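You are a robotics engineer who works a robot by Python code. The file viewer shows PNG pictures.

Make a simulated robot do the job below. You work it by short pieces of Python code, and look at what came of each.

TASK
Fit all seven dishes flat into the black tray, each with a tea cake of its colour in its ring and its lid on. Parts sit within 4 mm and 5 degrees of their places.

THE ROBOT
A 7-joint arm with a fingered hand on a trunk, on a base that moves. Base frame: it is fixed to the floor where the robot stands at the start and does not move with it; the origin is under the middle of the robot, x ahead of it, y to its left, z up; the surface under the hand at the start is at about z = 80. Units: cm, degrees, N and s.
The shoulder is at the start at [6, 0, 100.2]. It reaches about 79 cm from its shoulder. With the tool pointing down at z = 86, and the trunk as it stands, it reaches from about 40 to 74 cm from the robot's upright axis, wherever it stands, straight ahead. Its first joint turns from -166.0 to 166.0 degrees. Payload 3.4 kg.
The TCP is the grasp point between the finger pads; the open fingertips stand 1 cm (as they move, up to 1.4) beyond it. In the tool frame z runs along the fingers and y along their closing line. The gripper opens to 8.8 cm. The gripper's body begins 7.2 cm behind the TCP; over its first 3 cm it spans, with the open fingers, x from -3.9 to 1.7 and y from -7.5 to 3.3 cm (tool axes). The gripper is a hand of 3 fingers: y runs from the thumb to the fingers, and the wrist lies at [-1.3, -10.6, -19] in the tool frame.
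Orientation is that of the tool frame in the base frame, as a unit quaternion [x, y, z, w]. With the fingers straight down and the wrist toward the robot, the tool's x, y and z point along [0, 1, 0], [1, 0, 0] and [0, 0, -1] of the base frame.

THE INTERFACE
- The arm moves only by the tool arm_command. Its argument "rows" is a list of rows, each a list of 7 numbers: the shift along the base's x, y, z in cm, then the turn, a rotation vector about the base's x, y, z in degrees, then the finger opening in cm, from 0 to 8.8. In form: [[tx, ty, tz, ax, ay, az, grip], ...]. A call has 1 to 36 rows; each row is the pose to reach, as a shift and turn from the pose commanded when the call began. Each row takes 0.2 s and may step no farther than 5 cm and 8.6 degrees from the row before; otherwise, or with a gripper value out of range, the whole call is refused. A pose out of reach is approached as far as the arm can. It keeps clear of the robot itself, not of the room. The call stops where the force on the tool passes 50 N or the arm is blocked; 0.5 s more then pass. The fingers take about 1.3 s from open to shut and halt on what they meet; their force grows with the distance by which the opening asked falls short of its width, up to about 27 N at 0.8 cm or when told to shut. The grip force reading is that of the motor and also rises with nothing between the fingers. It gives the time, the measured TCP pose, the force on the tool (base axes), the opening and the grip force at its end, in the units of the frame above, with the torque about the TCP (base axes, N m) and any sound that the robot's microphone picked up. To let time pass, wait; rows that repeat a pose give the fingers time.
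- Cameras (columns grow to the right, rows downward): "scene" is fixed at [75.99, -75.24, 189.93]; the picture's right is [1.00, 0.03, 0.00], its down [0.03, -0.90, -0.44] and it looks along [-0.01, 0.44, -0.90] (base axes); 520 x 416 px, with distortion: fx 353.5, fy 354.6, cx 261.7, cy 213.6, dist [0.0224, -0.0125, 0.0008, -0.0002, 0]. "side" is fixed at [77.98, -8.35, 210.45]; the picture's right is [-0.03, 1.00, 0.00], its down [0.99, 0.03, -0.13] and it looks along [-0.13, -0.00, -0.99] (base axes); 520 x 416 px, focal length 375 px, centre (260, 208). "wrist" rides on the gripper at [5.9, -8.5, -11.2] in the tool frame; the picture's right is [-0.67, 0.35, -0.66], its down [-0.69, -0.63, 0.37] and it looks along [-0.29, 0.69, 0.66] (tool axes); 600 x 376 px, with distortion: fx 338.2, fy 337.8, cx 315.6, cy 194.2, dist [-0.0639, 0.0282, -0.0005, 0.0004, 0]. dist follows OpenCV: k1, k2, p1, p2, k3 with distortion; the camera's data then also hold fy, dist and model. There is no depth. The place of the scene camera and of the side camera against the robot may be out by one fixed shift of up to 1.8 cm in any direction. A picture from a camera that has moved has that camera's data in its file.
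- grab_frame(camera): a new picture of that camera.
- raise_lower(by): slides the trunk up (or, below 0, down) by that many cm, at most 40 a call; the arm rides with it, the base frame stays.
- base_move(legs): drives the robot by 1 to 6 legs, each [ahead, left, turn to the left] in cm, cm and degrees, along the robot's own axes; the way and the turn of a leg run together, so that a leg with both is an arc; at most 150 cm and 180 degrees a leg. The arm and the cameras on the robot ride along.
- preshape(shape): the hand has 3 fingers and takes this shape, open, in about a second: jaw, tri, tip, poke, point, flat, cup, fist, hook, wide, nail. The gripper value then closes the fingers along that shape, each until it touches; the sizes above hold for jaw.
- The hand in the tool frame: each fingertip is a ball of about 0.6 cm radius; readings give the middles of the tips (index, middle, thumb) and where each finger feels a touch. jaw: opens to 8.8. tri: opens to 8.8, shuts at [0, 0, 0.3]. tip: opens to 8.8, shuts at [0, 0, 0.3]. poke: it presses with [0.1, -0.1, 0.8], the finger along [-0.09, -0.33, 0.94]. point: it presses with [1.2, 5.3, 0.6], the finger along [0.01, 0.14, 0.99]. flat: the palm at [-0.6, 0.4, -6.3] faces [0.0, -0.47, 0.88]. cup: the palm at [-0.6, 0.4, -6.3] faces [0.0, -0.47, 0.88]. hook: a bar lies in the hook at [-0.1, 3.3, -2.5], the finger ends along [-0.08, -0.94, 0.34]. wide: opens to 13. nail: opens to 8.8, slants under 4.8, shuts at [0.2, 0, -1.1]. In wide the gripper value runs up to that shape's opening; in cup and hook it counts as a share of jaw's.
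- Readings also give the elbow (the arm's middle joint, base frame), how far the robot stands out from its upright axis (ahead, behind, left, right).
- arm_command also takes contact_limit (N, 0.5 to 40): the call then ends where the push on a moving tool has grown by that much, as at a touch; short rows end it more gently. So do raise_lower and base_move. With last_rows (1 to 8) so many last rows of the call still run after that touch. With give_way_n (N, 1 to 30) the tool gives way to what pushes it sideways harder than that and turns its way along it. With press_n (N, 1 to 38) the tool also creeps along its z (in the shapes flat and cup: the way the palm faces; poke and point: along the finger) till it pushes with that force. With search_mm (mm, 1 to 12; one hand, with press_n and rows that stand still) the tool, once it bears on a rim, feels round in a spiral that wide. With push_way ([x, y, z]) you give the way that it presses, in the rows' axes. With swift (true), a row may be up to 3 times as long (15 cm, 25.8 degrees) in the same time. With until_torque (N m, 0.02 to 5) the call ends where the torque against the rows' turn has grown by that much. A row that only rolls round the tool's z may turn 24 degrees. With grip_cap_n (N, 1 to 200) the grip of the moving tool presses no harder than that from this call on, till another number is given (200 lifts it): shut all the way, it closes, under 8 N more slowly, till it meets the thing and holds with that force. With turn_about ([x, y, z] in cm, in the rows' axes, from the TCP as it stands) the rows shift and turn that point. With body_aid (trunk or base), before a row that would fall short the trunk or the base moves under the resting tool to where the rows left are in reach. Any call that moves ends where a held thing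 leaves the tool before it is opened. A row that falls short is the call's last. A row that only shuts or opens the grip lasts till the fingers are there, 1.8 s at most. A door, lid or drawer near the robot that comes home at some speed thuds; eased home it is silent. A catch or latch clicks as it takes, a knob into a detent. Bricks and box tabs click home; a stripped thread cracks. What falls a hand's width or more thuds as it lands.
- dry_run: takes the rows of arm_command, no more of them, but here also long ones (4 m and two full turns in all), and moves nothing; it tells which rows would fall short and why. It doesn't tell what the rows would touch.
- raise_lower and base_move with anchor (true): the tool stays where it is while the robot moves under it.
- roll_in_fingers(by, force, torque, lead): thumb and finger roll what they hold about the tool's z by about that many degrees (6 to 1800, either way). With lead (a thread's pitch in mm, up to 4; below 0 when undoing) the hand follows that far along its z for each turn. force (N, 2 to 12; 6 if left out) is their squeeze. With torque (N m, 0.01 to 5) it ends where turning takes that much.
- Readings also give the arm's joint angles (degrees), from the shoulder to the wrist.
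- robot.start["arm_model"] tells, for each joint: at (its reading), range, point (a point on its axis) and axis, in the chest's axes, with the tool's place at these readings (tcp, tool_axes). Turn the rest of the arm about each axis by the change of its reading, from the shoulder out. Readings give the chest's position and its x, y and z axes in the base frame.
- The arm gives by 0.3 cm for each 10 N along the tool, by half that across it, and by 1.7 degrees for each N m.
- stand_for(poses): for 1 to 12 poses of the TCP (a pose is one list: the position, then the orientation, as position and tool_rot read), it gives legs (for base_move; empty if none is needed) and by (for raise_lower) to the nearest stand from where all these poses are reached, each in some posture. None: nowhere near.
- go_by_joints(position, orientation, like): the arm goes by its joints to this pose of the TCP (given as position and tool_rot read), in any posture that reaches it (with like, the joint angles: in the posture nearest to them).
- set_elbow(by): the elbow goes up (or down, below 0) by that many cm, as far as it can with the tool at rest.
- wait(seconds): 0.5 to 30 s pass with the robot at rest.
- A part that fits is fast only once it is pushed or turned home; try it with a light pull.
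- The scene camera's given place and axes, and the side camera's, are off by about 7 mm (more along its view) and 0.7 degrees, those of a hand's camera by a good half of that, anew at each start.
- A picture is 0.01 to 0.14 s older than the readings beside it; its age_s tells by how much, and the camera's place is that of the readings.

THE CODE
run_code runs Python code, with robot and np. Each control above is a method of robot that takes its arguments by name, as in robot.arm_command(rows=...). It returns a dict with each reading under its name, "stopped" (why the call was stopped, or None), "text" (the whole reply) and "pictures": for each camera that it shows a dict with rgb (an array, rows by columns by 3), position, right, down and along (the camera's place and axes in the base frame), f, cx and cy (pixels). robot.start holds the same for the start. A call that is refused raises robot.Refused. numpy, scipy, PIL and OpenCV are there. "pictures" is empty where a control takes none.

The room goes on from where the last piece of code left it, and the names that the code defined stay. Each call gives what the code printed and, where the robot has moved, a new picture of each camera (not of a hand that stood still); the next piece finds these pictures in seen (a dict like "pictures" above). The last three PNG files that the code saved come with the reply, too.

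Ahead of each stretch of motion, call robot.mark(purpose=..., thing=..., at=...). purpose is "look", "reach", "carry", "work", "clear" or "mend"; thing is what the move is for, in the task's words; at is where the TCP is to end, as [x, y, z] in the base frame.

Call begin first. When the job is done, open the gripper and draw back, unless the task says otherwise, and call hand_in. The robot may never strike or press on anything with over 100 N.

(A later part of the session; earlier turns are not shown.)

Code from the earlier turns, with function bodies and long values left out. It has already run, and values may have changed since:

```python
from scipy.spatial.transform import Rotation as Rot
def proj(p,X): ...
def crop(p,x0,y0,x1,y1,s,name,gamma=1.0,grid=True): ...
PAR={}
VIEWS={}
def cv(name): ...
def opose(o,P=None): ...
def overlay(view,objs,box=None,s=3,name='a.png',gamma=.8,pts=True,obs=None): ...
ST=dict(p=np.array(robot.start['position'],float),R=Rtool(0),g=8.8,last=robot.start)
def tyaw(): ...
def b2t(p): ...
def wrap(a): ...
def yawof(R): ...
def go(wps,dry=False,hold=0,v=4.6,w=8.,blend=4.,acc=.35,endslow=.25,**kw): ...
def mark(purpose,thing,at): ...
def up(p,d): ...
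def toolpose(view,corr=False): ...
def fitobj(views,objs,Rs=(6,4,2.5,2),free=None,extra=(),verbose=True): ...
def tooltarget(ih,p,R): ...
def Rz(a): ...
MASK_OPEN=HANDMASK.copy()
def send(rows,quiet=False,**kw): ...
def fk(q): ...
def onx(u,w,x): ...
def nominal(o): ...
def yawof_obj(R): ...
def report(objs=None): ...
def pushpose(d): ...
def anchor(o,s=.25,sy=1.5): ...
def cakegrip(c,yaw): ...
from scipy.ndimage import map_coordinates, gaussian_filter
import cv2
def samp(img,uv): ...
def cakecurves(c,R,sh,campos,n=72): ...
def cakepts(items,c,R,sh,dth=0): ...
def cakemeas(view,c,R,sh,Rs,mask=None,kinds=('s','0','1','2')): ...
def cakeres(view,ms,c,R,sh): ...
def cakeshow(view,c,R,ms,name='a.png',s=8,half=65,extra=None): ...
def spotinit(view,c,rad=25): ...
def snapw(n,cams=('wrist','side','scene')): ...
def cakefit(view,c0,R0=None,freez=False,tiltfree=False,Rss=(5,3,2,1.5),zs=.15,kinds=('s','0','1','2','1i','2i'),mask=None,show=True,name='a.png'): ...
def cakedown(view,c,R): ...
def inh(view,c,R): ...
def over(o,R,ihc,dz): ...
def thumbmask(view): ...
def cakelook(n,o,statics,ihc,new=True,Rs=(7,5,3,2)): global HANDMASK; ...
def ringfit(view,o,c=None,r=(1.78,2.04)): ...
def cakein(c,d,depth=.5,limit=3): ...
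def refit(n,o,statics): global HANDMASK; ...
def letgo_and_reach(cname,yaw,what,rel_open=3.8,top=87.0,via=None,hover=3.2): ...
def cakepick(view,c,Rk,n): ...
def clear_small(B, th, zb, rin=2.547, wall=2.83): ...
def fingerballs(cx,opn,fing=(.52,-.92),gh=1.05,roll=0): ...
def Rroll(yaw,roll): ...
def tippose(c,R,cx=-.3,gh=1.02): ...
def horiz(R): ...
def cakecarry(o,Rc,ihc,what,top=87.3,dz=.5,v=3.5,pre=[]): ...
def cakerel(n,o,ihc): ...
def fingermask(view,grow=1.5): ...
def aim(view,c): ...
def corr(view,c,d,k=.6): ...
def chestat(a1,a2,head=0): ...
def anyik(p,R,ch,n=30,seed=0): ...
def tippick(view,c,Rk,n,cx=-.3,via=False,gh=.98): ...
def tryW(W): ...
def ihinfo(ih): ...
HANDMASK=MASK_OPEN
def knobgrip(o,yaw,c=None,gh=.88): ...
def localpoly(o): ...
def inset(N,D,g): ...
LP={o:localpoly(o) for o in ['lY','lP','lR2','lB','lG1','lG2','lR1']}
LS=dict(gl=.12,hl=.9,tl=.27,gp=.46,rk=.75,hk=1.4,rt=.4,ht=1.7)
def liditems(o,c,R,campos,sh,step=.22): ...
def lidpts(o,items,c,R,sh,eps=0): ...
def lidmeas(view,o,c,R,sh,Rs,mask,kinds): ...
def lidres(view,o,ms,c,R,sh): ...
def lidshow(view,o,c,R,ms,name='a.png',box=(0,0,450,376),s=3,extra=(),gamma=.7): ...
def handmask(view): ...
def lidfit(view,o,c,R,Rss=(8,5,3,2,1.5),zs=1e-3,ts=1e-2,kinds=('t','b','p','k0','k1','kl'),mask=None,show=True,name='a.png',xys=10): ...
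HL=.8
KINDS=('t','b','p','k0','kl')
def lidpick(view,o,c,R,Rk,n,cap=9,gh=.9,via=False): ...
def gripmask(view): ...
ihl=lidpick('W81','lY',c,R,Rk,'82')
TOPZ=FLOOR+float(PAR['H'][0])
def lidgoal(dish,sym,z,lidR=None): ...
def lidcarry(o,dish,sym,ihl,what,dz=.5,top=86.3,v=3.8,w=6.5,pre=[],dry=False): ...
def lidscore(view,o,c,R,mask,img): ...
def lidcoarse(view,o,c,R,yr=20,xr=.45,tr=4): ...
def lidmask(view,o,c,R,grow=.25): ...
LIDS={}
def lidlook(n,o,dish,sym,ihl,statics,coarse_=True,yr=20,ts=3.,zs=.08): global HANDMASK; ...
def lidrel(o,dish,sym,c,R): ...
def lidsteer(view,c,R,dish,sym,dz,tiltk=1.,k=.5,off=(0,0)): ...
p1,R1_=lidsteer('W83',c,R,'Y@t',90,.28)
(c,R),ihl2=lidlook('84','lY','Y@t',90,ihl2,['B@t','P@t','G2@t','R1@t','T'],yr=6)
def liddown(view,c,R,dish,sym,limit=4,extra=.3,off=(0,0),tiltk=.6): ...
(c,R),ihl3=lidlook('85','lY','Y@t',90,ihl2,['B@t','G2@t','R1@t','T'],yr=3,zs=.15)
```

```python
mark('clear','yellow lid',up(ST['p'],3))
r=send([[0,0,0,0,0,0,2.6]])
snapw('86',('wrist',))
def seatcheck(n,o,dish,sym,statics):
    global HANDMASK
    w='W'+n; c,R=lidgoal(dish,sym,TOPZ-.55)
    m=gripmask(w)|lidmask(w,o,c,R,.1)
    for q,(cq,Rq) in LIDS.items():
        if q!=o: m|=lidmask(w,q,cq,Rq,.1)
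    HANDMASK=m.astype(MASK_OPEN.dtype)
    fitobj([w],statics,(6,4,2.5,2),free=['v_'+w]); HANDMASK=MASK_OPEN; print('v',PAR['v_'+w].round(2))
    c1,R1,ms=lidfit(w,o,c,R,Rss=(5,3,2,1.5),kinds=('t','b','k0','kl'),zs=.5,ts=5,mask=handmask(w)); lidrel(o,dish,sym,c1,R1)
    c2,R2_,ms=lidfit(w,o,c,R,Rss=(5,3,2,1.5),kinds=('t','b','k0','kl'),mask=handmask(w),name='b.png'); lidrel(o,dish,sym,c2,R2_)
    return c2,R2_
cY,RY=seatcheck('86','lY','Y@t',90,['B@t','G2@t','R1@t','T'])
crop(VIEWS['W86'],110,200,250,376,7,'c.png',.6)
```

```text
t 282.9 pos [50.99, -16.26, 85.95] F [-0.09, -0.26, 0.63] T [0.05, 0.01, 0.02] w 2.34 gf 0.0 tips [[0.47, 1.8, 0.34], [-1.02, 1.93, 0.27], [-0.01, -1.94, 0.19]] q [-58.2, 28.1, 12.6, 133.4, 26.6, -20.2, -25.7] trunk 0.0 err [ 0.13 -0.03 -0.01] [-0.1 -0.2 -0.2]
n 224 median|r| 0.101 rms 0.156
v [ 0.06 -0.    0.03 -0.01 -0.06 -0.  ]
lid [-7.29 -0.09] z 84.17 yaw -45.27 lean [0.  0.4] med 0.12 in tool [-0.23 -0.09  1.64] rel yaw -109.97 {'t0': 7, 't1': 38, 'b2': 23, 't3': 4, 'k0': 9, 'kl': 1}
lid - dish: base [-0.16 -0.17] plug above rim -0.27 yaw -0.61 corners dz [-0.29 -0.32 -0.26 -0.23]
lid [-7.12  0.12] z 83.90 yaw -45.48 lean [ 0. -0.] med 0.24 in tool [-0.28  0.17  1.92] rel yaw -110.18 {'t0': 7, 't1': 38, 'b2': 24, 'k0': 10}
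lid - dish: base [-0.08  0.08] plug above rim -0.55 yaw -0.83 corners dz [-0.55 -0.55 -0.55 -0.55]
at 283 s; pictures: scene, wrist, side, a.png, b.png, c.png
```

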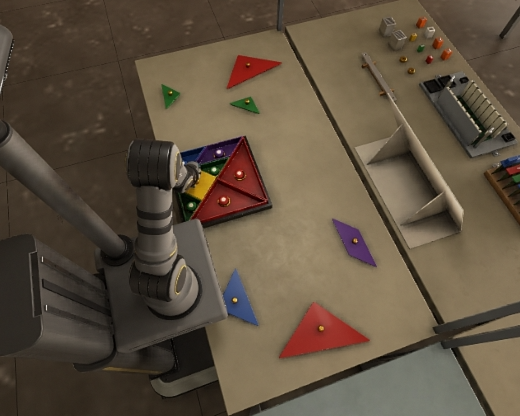

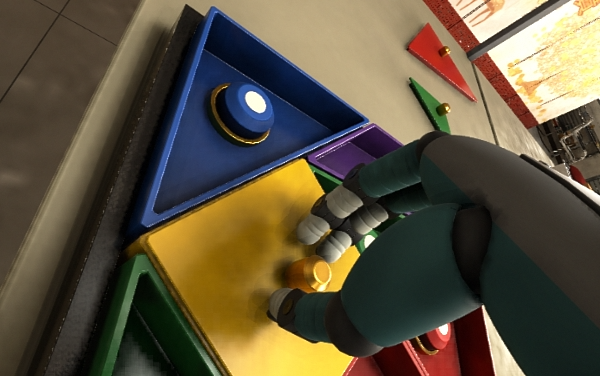

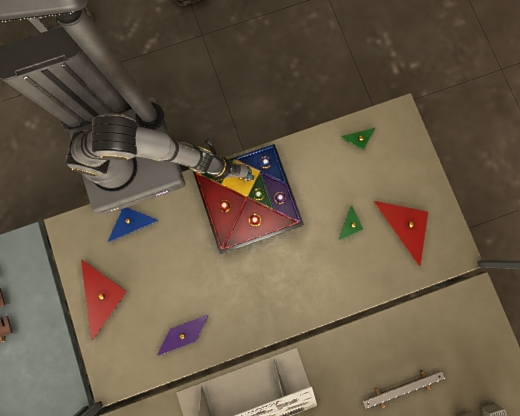

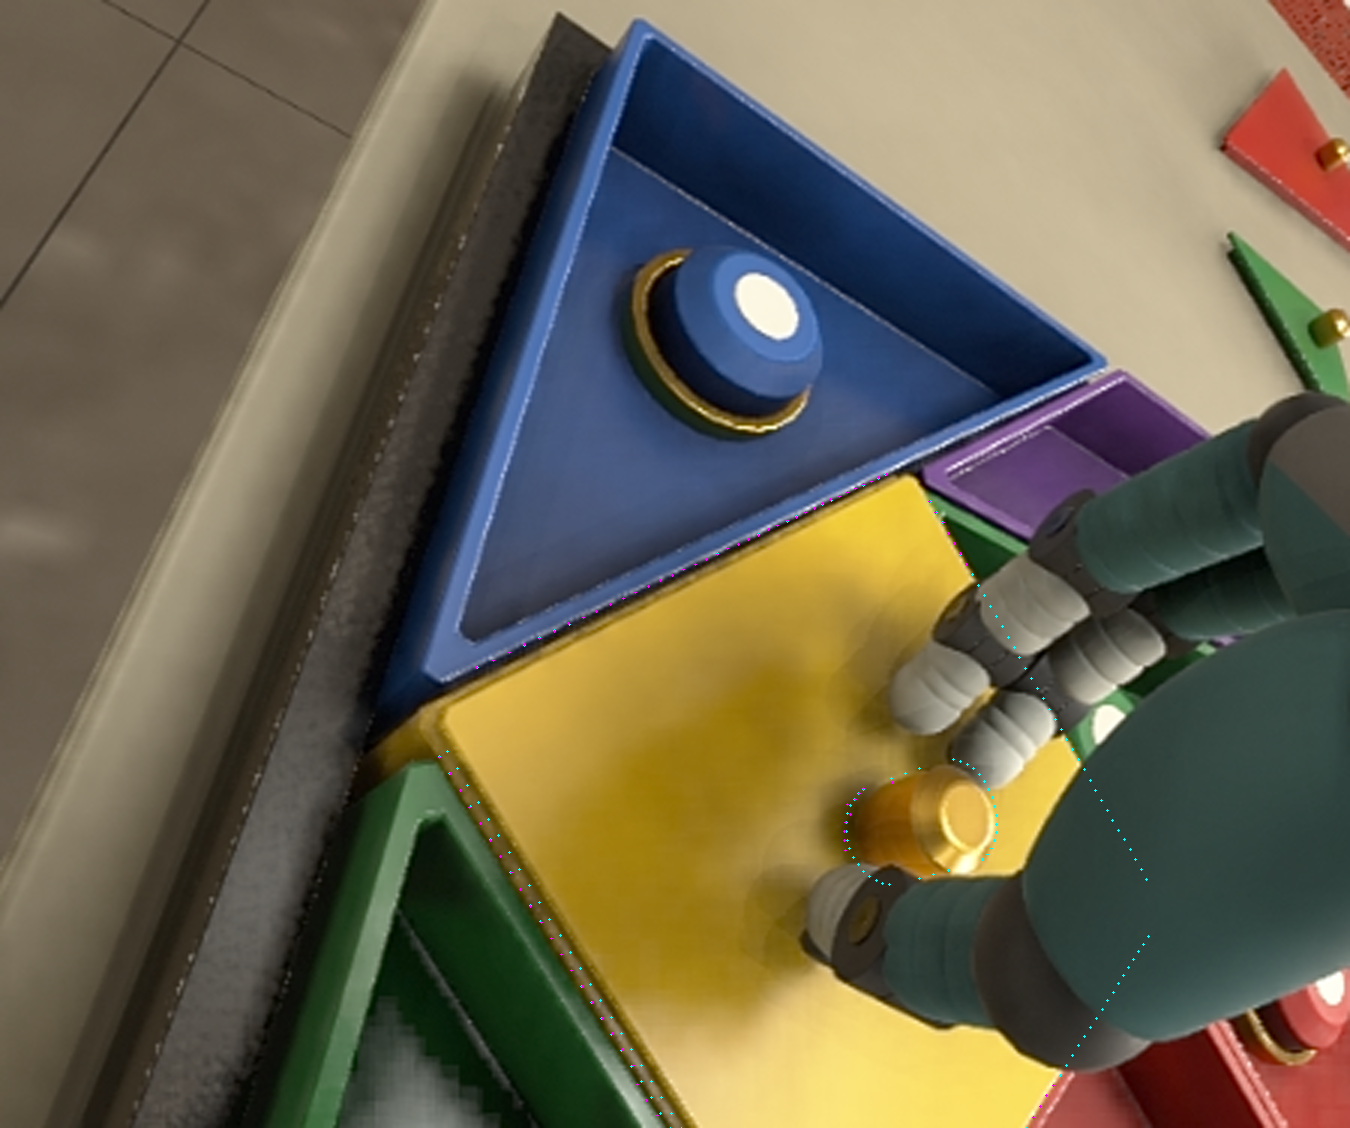

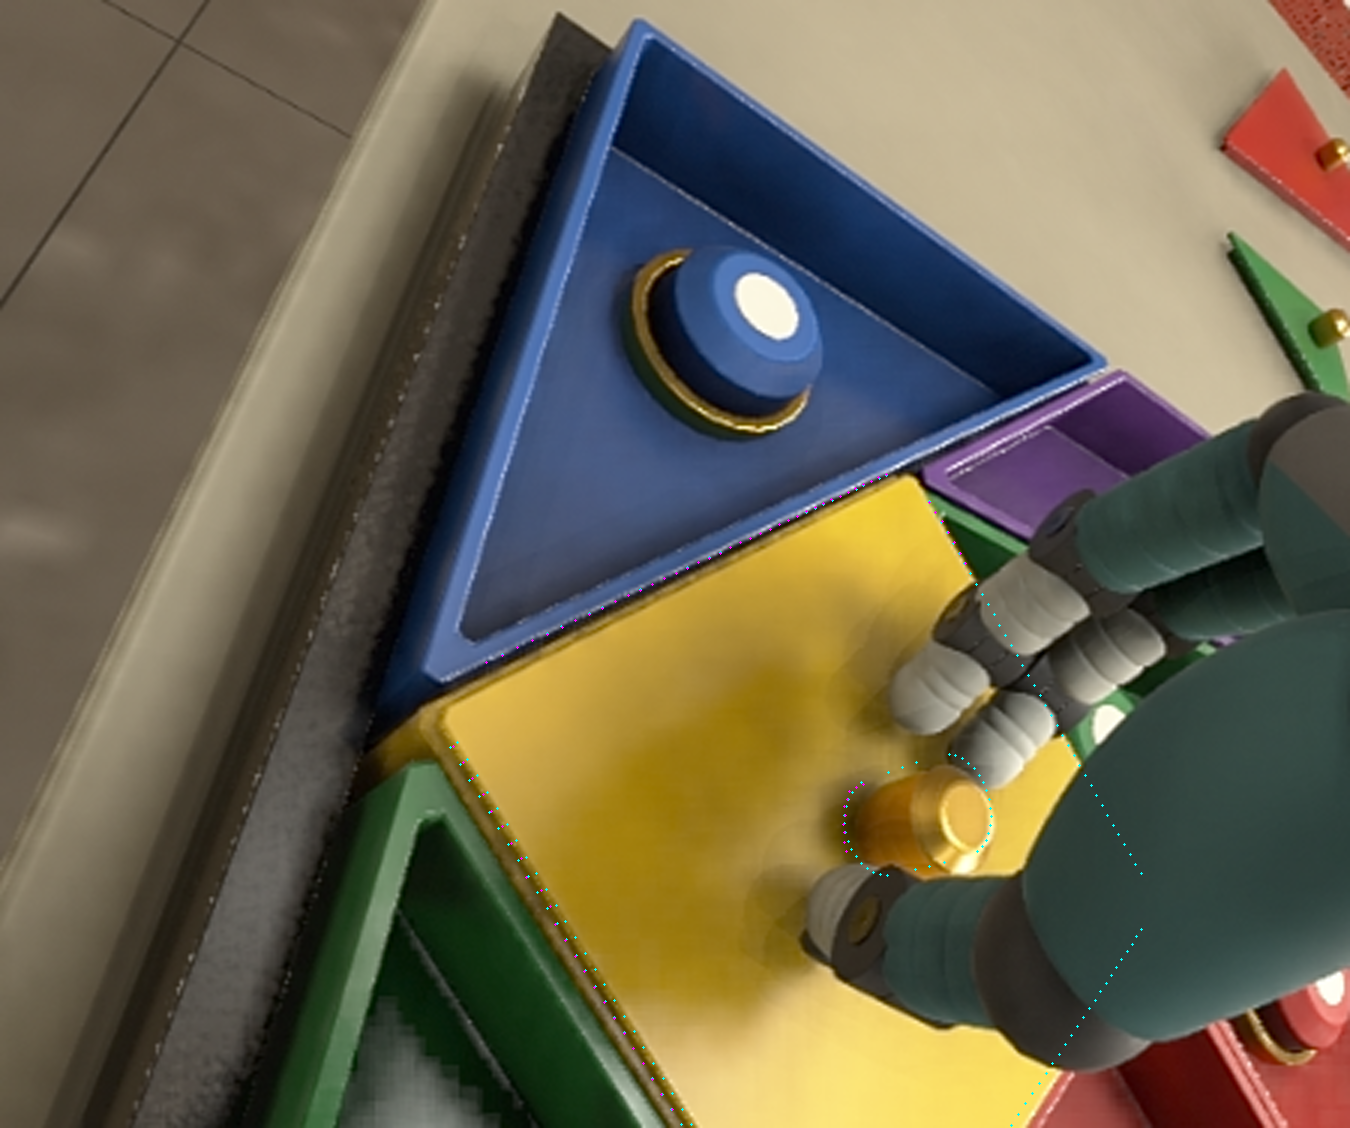

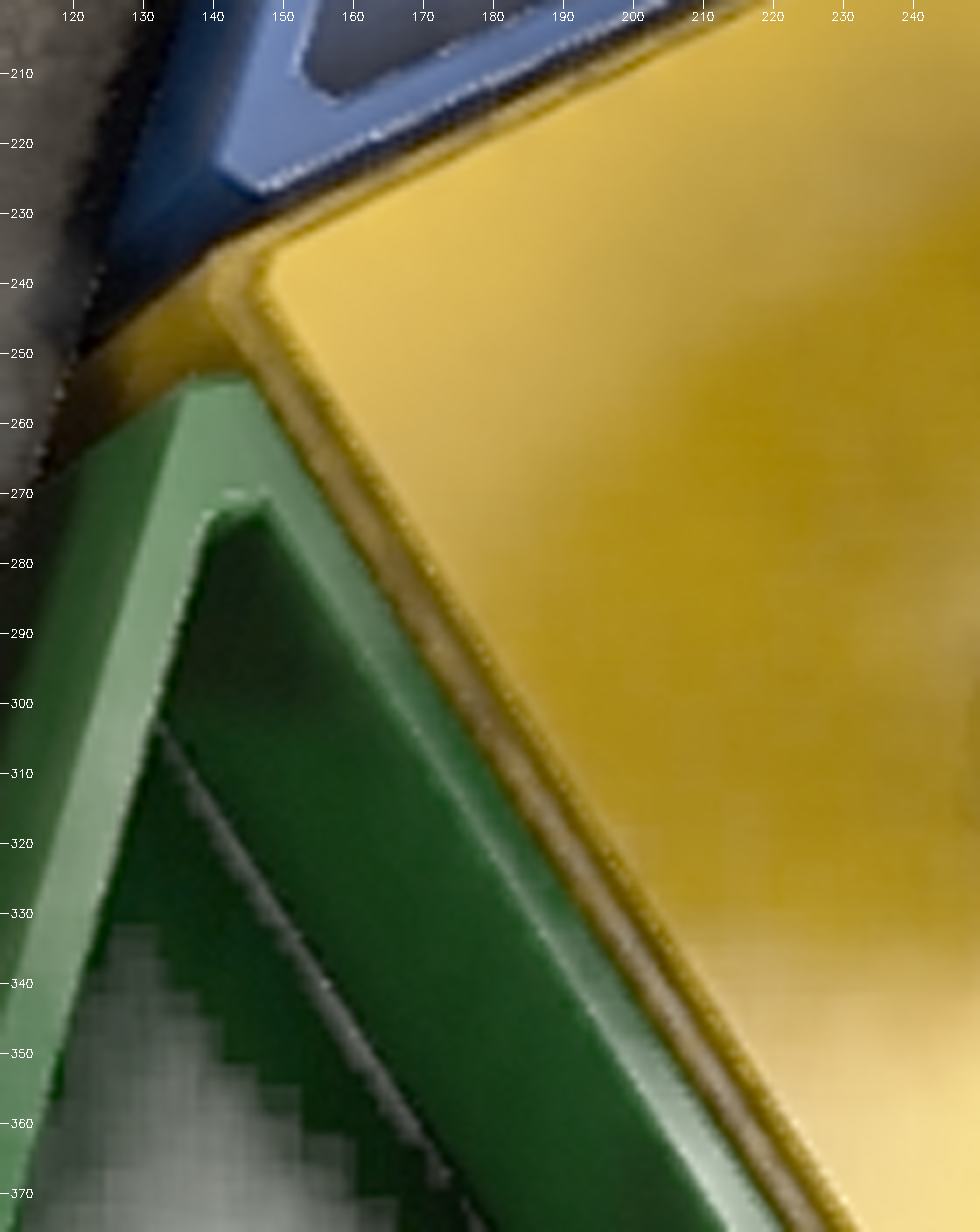

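```python
import inspect
LIDS['lY']=(cY,RY)
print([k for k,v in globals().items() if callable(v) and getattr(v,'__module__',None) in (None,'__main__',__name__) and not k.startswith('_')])
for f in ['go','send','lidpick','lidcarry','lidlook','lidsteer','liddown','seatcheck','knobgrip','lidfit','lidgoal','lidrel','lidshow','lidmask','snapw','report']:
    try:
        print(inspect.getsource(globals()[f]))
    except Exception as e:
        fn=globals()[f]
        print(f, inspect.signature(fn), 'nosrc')
print(ST.keys())
```

```text
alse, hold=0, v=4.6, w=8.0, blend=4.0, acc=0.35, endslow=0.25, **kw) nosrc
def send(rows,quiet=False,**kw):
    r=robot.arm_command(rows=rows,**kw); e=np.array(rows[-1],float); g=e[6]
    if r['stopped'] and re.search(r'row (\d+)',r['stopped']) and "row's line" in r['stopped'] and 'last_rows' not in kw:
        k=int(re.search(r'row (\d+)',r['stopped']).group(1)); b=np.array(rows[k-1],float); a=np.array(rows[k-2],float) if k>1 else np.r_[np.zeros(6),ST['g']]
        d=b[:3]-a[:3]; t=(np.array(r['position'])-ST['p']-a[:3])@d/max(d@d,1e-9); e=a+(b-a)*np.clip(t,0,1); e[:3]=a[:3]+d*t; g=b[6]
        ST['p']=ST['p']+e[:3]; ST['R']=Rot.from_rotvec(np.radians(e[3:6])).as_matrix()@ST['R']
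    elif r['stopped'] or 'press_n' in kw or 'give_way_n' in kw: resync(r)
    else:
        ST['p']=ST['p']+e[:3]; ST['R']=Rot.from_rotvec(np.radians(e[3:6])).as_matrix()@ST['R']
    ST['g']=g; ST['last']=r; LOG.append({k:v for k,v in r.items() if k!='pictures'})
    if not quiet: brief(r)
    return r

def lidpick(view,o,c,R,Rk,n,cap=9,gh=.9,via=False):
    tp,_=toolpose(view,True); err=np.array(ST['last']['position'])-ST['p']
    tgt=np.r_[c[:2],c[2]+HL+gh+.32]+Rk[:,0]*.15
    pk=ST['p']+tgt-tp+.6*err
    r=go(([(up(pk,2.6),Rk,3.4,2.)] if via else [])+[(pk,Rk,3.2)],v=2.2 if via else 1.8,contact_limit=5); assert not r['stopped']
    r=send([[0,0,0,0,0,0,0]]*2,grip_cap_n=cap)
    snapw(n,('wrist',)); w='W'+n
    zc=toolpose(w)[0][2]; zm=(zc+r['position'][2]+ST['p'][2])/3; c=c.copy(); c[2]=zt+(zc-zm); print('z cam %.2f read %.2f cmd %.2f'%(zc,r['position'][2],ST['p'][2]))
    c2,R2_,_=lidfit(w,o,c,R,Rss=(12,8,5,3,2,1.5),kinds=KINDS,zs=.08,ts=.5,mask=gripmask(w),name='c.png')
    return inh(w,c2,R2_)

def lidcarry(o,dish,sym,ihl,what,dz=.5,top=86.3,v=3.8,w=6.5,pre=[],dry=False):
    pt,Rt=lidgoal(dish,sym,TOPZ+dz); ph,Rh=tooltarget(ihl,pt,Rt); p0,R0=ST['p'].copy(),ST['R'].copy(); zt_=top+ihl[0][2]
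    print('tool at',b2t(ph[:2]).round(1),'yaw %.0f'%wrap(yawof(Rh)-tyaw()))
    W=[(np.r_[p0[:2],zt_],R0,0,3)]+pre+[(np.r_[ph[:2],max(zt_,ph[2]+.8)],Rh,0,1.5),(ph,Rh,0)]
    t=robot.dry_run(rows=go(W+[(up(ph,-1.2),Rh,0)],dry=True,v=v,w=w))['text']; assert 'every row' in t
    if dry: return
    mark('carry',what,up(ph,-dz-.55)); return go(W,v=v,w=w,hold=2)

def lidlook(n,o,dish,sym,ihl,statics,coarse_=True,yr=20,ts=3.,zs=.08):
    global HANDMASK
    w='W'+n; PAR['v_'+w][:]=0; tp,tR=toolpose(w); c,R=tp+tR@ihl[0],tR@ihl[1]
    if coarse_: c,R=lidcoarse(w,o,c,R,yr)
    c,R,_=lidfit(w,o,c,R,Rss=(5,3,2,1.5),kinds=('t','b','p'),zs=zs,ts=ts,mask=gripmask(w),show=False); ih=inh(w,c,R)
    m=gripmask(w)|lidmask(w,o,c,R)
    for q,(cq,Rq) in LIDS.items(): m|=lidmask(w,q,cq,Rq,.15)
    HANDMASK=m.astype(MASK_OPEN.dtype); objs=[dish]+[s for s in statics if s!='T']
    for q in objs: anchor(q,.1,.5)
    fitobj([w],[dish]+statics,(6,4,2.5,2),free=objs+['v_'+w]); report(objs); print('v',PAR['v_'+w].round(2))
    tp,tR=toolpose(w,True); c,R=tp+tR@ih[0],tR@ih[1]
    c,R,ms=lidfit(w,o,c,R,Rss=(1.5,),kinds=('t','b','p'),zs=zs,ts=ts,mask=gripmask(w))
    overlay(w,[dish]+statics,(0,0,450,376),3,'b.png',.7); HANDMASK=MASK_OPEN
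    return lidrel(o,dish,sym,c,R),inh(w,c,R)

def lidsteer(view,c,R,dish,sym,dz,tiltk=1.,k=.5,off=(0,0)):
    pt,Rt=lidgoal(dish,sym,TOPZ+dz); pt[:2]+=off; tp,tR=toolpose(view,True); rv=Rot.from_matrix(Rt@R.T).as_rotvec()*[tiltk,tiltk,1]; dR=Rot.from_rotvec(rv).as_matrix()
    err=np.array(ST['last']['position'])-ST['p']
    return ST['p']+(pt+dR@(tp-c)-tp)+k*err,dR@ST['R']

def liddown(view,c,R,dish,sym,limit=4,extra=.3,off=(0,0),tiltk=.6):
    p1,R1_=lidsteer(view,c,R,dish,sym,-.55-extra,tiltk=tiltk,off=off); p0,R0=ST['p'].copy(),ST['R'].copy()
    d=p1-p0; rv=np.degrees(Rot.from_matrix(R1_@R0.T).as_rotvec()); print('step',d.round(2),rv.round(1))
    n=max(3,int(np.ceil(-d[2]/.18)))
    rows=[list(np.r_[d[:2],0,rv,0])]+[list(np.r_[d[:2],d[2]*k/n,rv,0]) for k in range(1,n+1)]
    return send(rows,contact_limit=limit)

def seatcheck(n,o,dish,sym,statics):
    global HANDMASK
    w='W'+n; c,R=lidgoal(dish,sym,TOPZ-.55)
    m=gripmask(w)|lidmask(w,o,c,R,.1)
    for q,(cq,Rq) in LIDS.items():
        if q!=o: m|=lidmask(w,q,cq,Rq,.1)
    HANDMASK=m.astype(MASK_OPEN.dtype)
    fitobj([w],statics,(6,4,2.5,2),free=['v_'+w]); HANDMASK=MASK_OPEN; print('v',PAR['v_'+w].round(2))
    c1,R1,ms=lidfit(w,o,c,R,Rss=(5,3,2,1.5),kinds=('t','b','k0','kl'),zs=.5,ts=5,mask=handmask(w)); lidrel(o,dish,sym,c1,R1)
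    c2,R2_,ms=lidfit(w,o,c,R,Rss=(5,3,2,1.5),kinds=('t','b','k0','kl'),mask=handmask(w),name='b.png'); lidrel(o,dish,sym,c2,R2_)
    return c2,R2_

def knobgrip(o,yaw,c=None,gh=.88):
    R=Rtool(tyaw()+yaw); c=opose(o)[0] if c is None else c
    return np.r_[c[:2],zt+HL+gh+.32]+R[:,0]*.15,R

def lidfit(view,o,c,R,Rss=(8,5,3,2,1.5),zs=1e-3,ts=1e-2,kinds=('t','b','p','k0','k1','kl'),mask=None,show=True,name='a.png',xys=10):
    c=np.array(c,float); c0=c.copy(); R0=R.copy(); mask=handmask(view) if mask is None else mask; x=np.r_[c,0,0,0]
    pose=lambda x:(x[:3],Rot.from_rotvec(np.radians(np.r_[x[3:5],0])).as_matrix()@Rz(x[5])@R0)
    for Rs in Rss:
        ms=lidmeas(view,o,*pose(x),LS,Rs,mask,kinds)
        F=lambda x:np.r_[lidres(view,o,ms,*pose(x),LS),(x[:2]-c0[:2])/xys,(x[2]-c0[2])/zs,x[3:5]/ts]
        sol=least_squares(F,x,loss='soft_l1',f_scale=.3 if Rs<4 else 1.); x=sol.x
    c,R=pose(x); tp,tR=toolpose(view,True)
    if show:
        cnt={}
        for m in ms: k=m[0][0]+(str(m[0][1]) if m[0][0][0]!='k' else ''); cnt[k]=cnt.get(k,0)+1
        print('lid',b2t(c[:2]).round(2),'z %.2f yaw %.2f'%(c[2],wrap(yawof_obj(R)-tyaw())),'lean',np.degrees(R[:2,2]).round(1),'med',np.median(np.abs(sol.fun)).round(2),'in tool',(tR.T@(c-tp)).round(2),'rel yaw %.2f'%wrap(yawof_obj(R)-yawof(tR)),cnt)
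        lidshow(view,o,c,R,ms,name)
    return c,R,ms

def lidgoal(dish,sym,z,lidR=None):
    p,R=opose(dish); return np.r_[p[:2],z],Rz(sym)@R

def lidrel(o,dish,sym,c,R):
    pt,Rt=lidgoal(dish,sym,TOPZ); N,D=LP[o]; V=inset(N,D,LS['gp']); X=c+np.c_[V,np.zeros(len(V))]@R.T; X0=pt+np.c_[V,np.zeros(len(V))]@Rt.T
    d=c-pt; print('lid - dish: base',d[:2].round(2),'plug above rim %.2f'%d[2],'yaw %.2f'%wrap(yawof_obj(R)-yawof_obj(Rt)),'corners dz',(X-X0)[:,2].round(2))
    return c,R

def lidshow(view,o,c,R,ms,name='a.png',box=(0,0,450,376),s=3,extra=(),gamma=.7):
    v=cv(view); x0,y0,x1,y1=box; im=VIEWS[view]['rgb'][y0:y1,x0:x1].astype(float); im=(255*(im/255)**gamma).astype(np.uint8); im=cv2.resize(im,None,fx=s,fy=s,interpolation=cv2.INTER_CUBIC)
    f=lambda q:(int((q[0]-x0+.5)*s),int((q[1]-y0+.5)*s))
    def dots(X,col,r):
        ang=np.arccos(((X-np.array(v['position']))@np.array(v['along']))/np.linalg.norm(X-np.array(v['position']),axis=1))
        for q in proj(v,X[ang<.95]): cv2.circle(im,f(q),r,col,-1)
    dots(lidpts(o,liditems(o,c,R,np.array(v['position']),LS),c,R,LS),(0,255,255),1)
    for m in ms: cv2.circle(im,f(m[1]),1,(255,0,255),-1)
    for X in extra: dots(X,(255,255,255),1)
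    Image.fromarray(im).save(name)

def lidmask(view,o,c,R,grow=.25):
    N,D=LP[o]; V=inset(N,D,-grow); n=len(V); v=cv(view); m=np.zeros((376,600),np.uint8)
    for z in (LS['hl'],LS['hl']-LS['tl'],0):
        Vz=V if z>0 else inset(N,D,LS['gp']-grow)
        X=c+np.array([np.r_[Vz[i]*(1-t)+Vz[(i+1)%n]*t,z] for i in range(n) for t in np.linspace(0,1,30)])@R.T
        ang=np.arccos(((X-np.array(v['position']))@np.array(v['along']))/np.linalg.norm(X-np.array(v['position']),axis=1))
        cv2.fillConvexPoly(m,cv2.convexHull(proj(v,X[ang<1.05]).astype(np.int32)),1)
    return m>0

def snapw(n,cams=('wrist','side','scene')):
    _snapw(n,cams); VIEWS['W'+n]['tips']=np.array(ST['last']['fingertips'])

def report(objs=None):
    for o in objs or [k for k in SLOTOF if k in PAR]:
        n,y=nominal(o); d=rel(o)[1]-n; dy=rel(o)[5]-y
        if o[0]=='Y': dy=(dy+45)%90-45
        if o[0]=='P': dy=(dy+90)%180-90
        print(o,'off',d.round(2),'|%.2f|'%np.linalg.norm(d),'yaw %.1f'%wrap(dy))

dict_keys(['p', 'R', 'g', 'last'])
at 283 s; pictures: none, as the robot has not moved
```

```python
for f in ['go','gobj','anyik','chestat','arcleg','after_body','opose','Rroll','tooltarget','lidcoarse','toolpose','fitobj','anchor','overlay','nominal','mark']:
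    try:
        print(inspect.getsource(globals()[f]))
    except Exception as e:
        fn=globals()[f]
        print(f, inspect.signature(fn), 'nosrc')
print(LS,HL,KINDS)
for o in ['lP','lR2','lB','lG1','lG2','lR1']:
    c,R=opose(o); print(o,b2t(c[:2]).round(2),c.round(2),round(wrap(yawof_obj(R)-tyaw()),1))
print(ST['p'],b2t(ST['p'][:2]),wrap(yawof(ST['R'])-tyaw()))
print(ST['last']['text'])
```

```text
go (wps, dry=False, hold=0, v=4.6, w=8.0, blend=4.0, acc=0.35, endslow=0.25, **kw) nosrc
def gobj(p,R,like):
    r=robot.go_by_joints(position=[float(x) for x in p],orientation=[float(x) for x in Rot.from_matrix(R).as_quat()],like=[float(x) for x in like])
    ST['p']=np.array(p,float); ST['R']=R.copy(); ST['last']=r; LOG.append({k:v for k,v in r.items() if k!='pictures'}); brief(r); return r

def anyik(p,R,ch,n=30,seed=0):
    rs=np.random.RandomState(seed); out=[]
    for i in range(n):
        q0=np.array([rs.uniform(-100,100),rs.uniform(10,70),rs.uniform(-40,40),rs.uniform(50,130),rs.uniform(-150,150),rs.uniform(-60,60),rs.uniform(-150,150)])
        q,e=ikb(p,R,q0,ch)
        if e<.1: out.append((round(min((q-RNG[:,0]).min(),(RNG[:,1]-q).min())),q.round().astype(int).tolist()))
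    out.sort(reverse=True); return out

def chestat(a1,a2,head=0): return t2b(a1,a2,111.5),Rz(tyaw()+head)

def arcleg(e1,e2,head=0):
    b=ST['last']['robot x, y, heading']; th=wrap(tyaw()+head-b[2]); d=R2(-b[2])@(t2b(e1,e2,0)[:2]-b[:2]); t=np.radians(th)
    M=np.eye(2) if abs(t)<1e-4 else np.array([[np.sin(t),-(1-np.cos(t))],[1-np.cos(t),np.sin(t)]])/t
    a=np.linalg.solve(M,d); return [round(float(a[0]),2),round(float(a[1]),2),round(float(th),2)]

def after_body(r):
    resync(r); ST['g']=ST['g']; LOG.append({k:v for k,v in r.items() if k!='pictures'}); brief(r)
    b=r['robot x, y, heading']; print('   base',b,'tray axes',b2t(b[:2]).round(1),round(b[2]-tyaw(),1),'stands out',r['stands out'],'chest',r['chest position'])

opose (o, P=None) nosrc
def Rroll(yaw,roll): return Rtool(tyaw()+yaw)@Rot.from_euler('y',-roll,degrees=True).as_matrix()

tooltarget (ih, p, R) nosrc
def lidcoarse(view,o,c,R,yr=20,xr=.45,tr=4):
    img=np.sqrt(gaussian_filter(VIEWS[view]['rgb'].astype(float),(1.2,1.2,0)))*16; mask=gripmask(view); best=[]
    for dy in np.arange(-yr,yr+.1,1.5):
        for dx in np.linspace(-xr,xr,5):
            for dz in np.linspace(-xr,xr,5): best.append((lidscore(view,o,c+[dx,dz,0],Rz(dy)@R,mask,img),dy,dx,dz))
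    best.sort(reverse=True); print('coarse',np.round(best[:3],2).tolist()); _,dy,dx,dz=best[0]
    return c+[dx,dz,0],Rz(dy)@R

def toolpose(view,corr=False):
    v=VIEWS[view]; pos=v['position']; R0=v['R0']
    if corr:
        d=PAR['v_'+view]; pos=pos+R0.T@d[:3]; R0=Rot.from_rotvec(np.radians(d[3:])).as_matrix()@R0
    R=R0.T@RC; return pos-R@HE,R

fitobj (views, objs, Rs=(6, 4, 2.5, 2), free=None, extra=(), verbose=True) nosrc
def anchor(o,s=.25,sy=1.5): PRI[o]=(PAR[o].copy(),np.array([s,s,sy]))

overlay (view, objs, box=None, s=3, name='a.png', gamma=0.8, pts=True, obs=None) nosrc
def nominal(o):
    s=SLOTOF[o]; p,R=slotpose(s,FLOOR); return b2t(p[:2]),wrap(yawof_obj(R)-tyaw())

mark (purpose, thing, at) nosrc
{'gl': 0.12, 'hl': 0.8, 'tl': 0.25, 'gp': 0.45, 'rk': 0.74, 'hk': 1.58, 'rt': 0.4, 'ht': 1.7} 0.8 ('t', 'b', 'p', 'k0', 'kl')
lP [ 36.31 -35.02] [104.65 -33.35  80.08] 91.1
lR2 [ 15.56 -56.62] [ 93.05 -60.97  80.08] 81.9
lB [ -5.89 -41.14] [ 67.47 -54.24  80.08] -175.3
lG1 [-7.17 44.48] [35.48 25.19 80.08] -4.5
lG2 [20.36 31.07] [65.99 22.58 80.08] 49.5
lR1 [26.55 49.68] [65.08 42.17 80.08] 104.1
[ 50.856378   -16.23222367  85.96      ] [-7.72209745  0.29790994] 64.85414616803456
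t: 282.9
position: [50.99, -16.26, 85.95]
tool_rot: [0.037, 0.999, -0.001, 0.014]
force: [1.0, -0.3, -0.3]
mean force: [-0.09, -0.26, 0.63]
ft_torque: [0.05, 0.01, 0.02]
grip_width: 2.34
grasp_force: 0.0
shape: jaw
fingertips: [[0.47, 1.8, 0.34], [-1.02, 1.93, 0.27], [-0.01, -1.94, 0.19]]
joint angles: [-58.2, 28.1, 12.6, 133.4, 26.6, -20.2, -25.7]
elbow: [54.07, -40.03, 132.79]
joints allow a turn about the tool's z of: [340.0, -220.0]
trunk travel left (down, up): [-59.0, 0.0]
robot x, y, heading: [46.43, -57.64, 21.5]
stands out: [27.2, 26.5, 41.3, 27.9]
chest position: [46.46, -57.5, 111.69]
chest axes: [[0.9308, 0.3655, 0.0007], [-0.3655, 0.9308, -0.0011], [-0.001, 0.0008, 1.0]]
at 283 s; pictures: none, as the robot has not moved
```

```python
o='lP'; pk,Rk=knobgrip(o,-15); p0,R0=ST['p'].copy(),ST['R'].copy()
W=[(np.r_[p0[:2],89.0],R0,2.8,1.5),(up(pk,6.5),Rk,3.6,3),(up(pk,3.3),Rk,3.6)]
t=robot.dry_run(rows=go(W+[(pk,Rk,3.6)],dry=True))['text']; print(t)
assert 'every row' in t
mark('reach','lid of the parallelogram dish',pk)
r=go(W,hold=1); snapw('87')
c,R=opose(o); c,R,ms=lidfit('W87',o,c,R,kinds=KINDS)
```

```text
17 every row is in reach
every row is in reach
fingertips at the last pose, as now bent (base frame): [[106.4, -32.5, 81.7], [106.6, -34.0, 81.7], [102.7, -33.4, 81.8]]
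t 287.0 pos [104.73, -33.02, 85.41] F [0.7, -0.3, 0.7] T [0.01, 0.0, 0.0] w 3.48 gf 0.0 tips [[0.5, 2.28, 0.39], [-0.83, 2.42, 0.46], [0.01, -2.53, 0.18]] q [-23.2, 56.7, -27.3, 83.8, 29.9, 10.5, 1.6] trunk 0.0 err [0.1  0.18 0.03] [-0.2  0.2 -0.1]
lid [ 36.16 -35.36] z 80.08 yaw 90.59 lean [0. 0.] med 0.45 in tool [-0.33 -0.    5.23] rel yaw 105.70 {'b0': 54, 't1': 6, 't2': 21, 't3': 37, 'k0': 16, 'kl': 3}
at 287 s; pictures: scene, wrist, side, a.png
```

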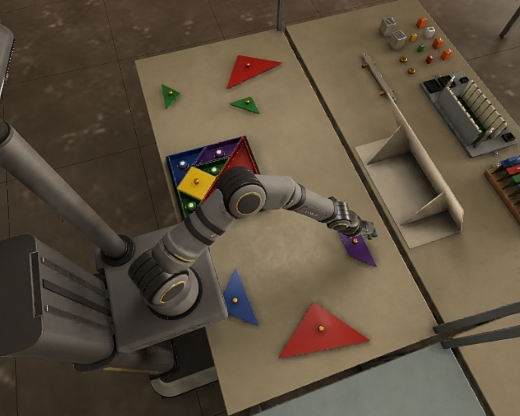

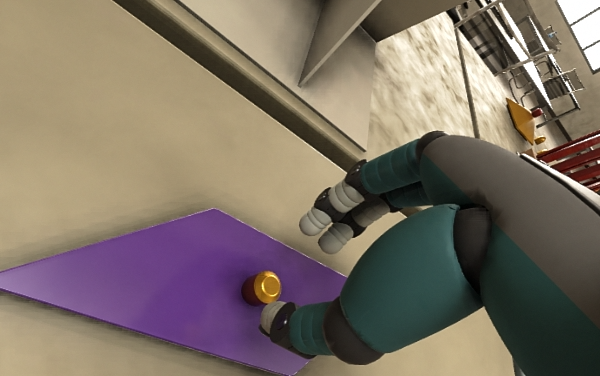

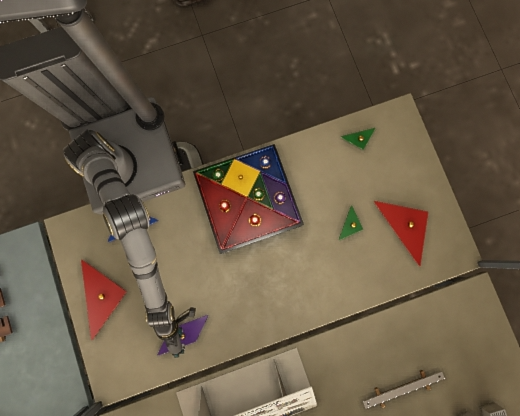

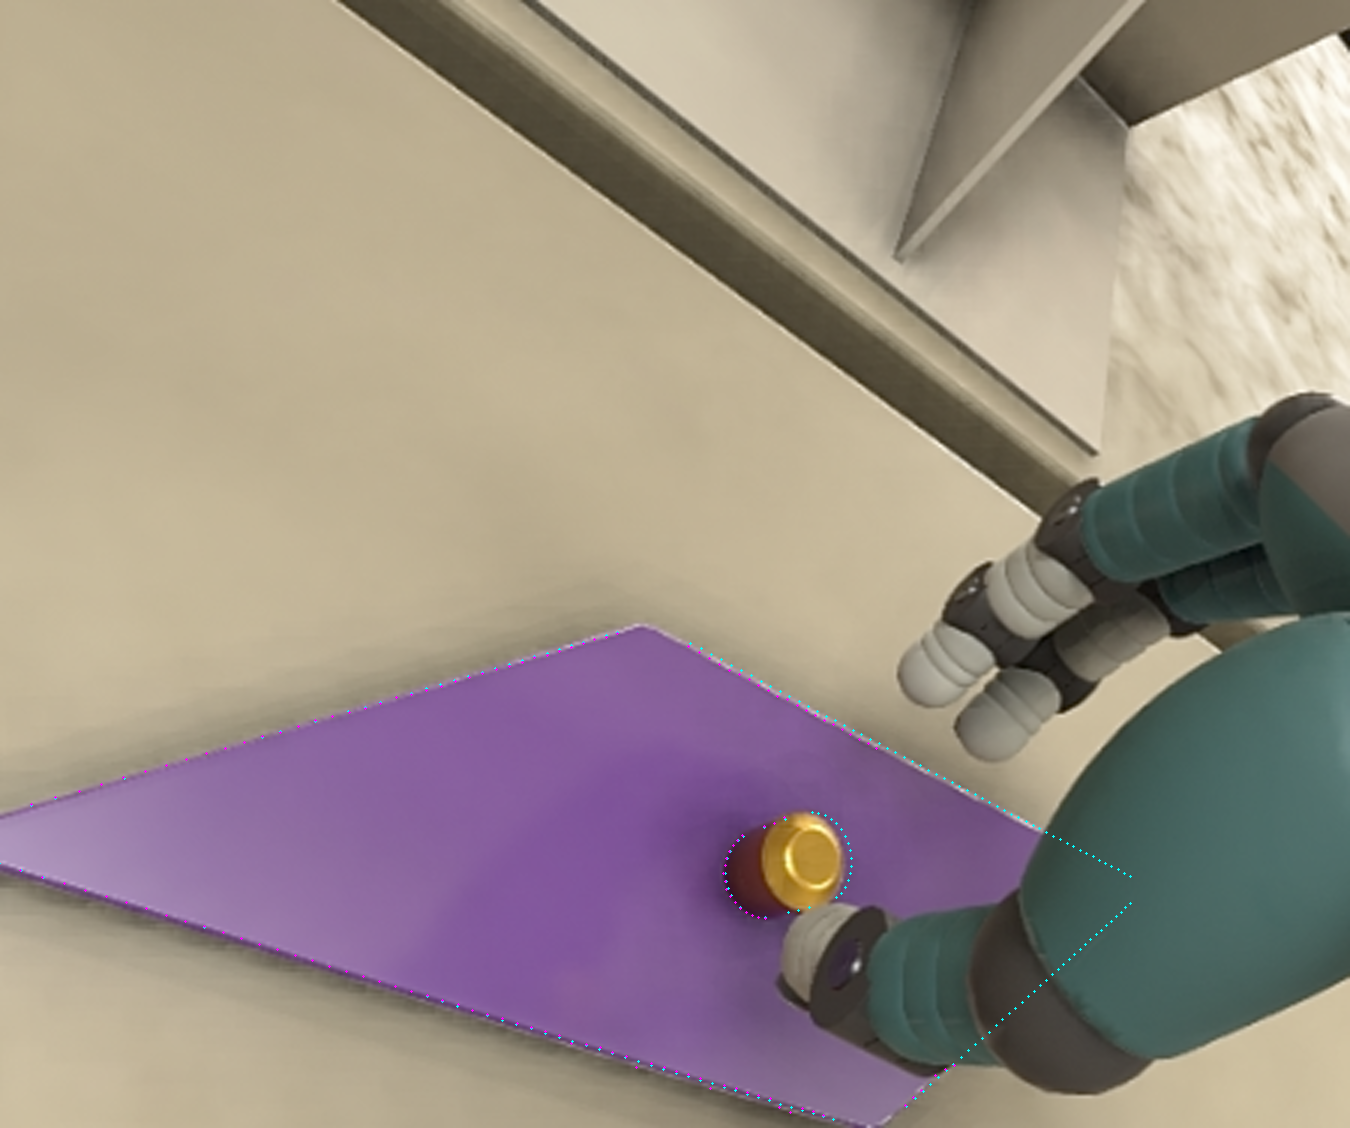

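```python
ihl=lidpick('W87',o,c,R,Rk,'88',cap=9)
for sym in (0,180):
    pt,Rt=lidgoal('P@t',sym,TOPZ+.5); ph,Rh=tooltarget(ihl,pt,Rt); print(sym,b2t(ph[:2]).round(1),wrap(yawof(Rh)-tyaw()))
```

```text
t 288.9 pos [104.54, -33.2, 82.13] F [-0.2, 1.3, -0.8] T [-0.01, 0.01, 0.02] w 3.2 gf 0.1 tips [[0.52, 2.18, 0.44], [-0.94, 2.28, 0.3], [-0.03, -2.28, 0.32]] q [-21.5, 60.9, -24.8, 82.3, 30.4, 7.1, 1.5] trunk 0.0 err [-0.14  0.08 -0.06] [-0.2  0.2 -0.1]
t 291.1 pos [104.54, -33.21, 82.13] F [-0.06, 0.11, 0.11] T [0.01, 0.04, 0.0] w 0.0 gf 0.9 tips [[0.54, 0.26, 0.37], [-0.93, 0.35, 0.31], [-0.05, -0.65, 0.31]] q [-21.5, 60.8, -24.8, 82.3, 30.4, 7.1, 1.5] trunk 0.0 err [0. 0. 0.] [0. 0. 0.]
    stopped in row 2: the held thing left the tool; the commanded pose is now the measured one {}
z cam 82.07 read 82.13 cmd 82.13
lid [ 46.07 -34.6 ] z 80.05 yaw 90.50 lean [ 0.  -0.1] med 0.05 in tool [2.82 9.47 1.95] rel yaw 105.62 {'t2': 42, 't3': 4, 'kl': 1}
0 [ 3.  20.4] -105.33399321351092
180 [3.5 0.6] 74.66600678648908
at 291 s; pictures: scene, wrist, side, c.png
```

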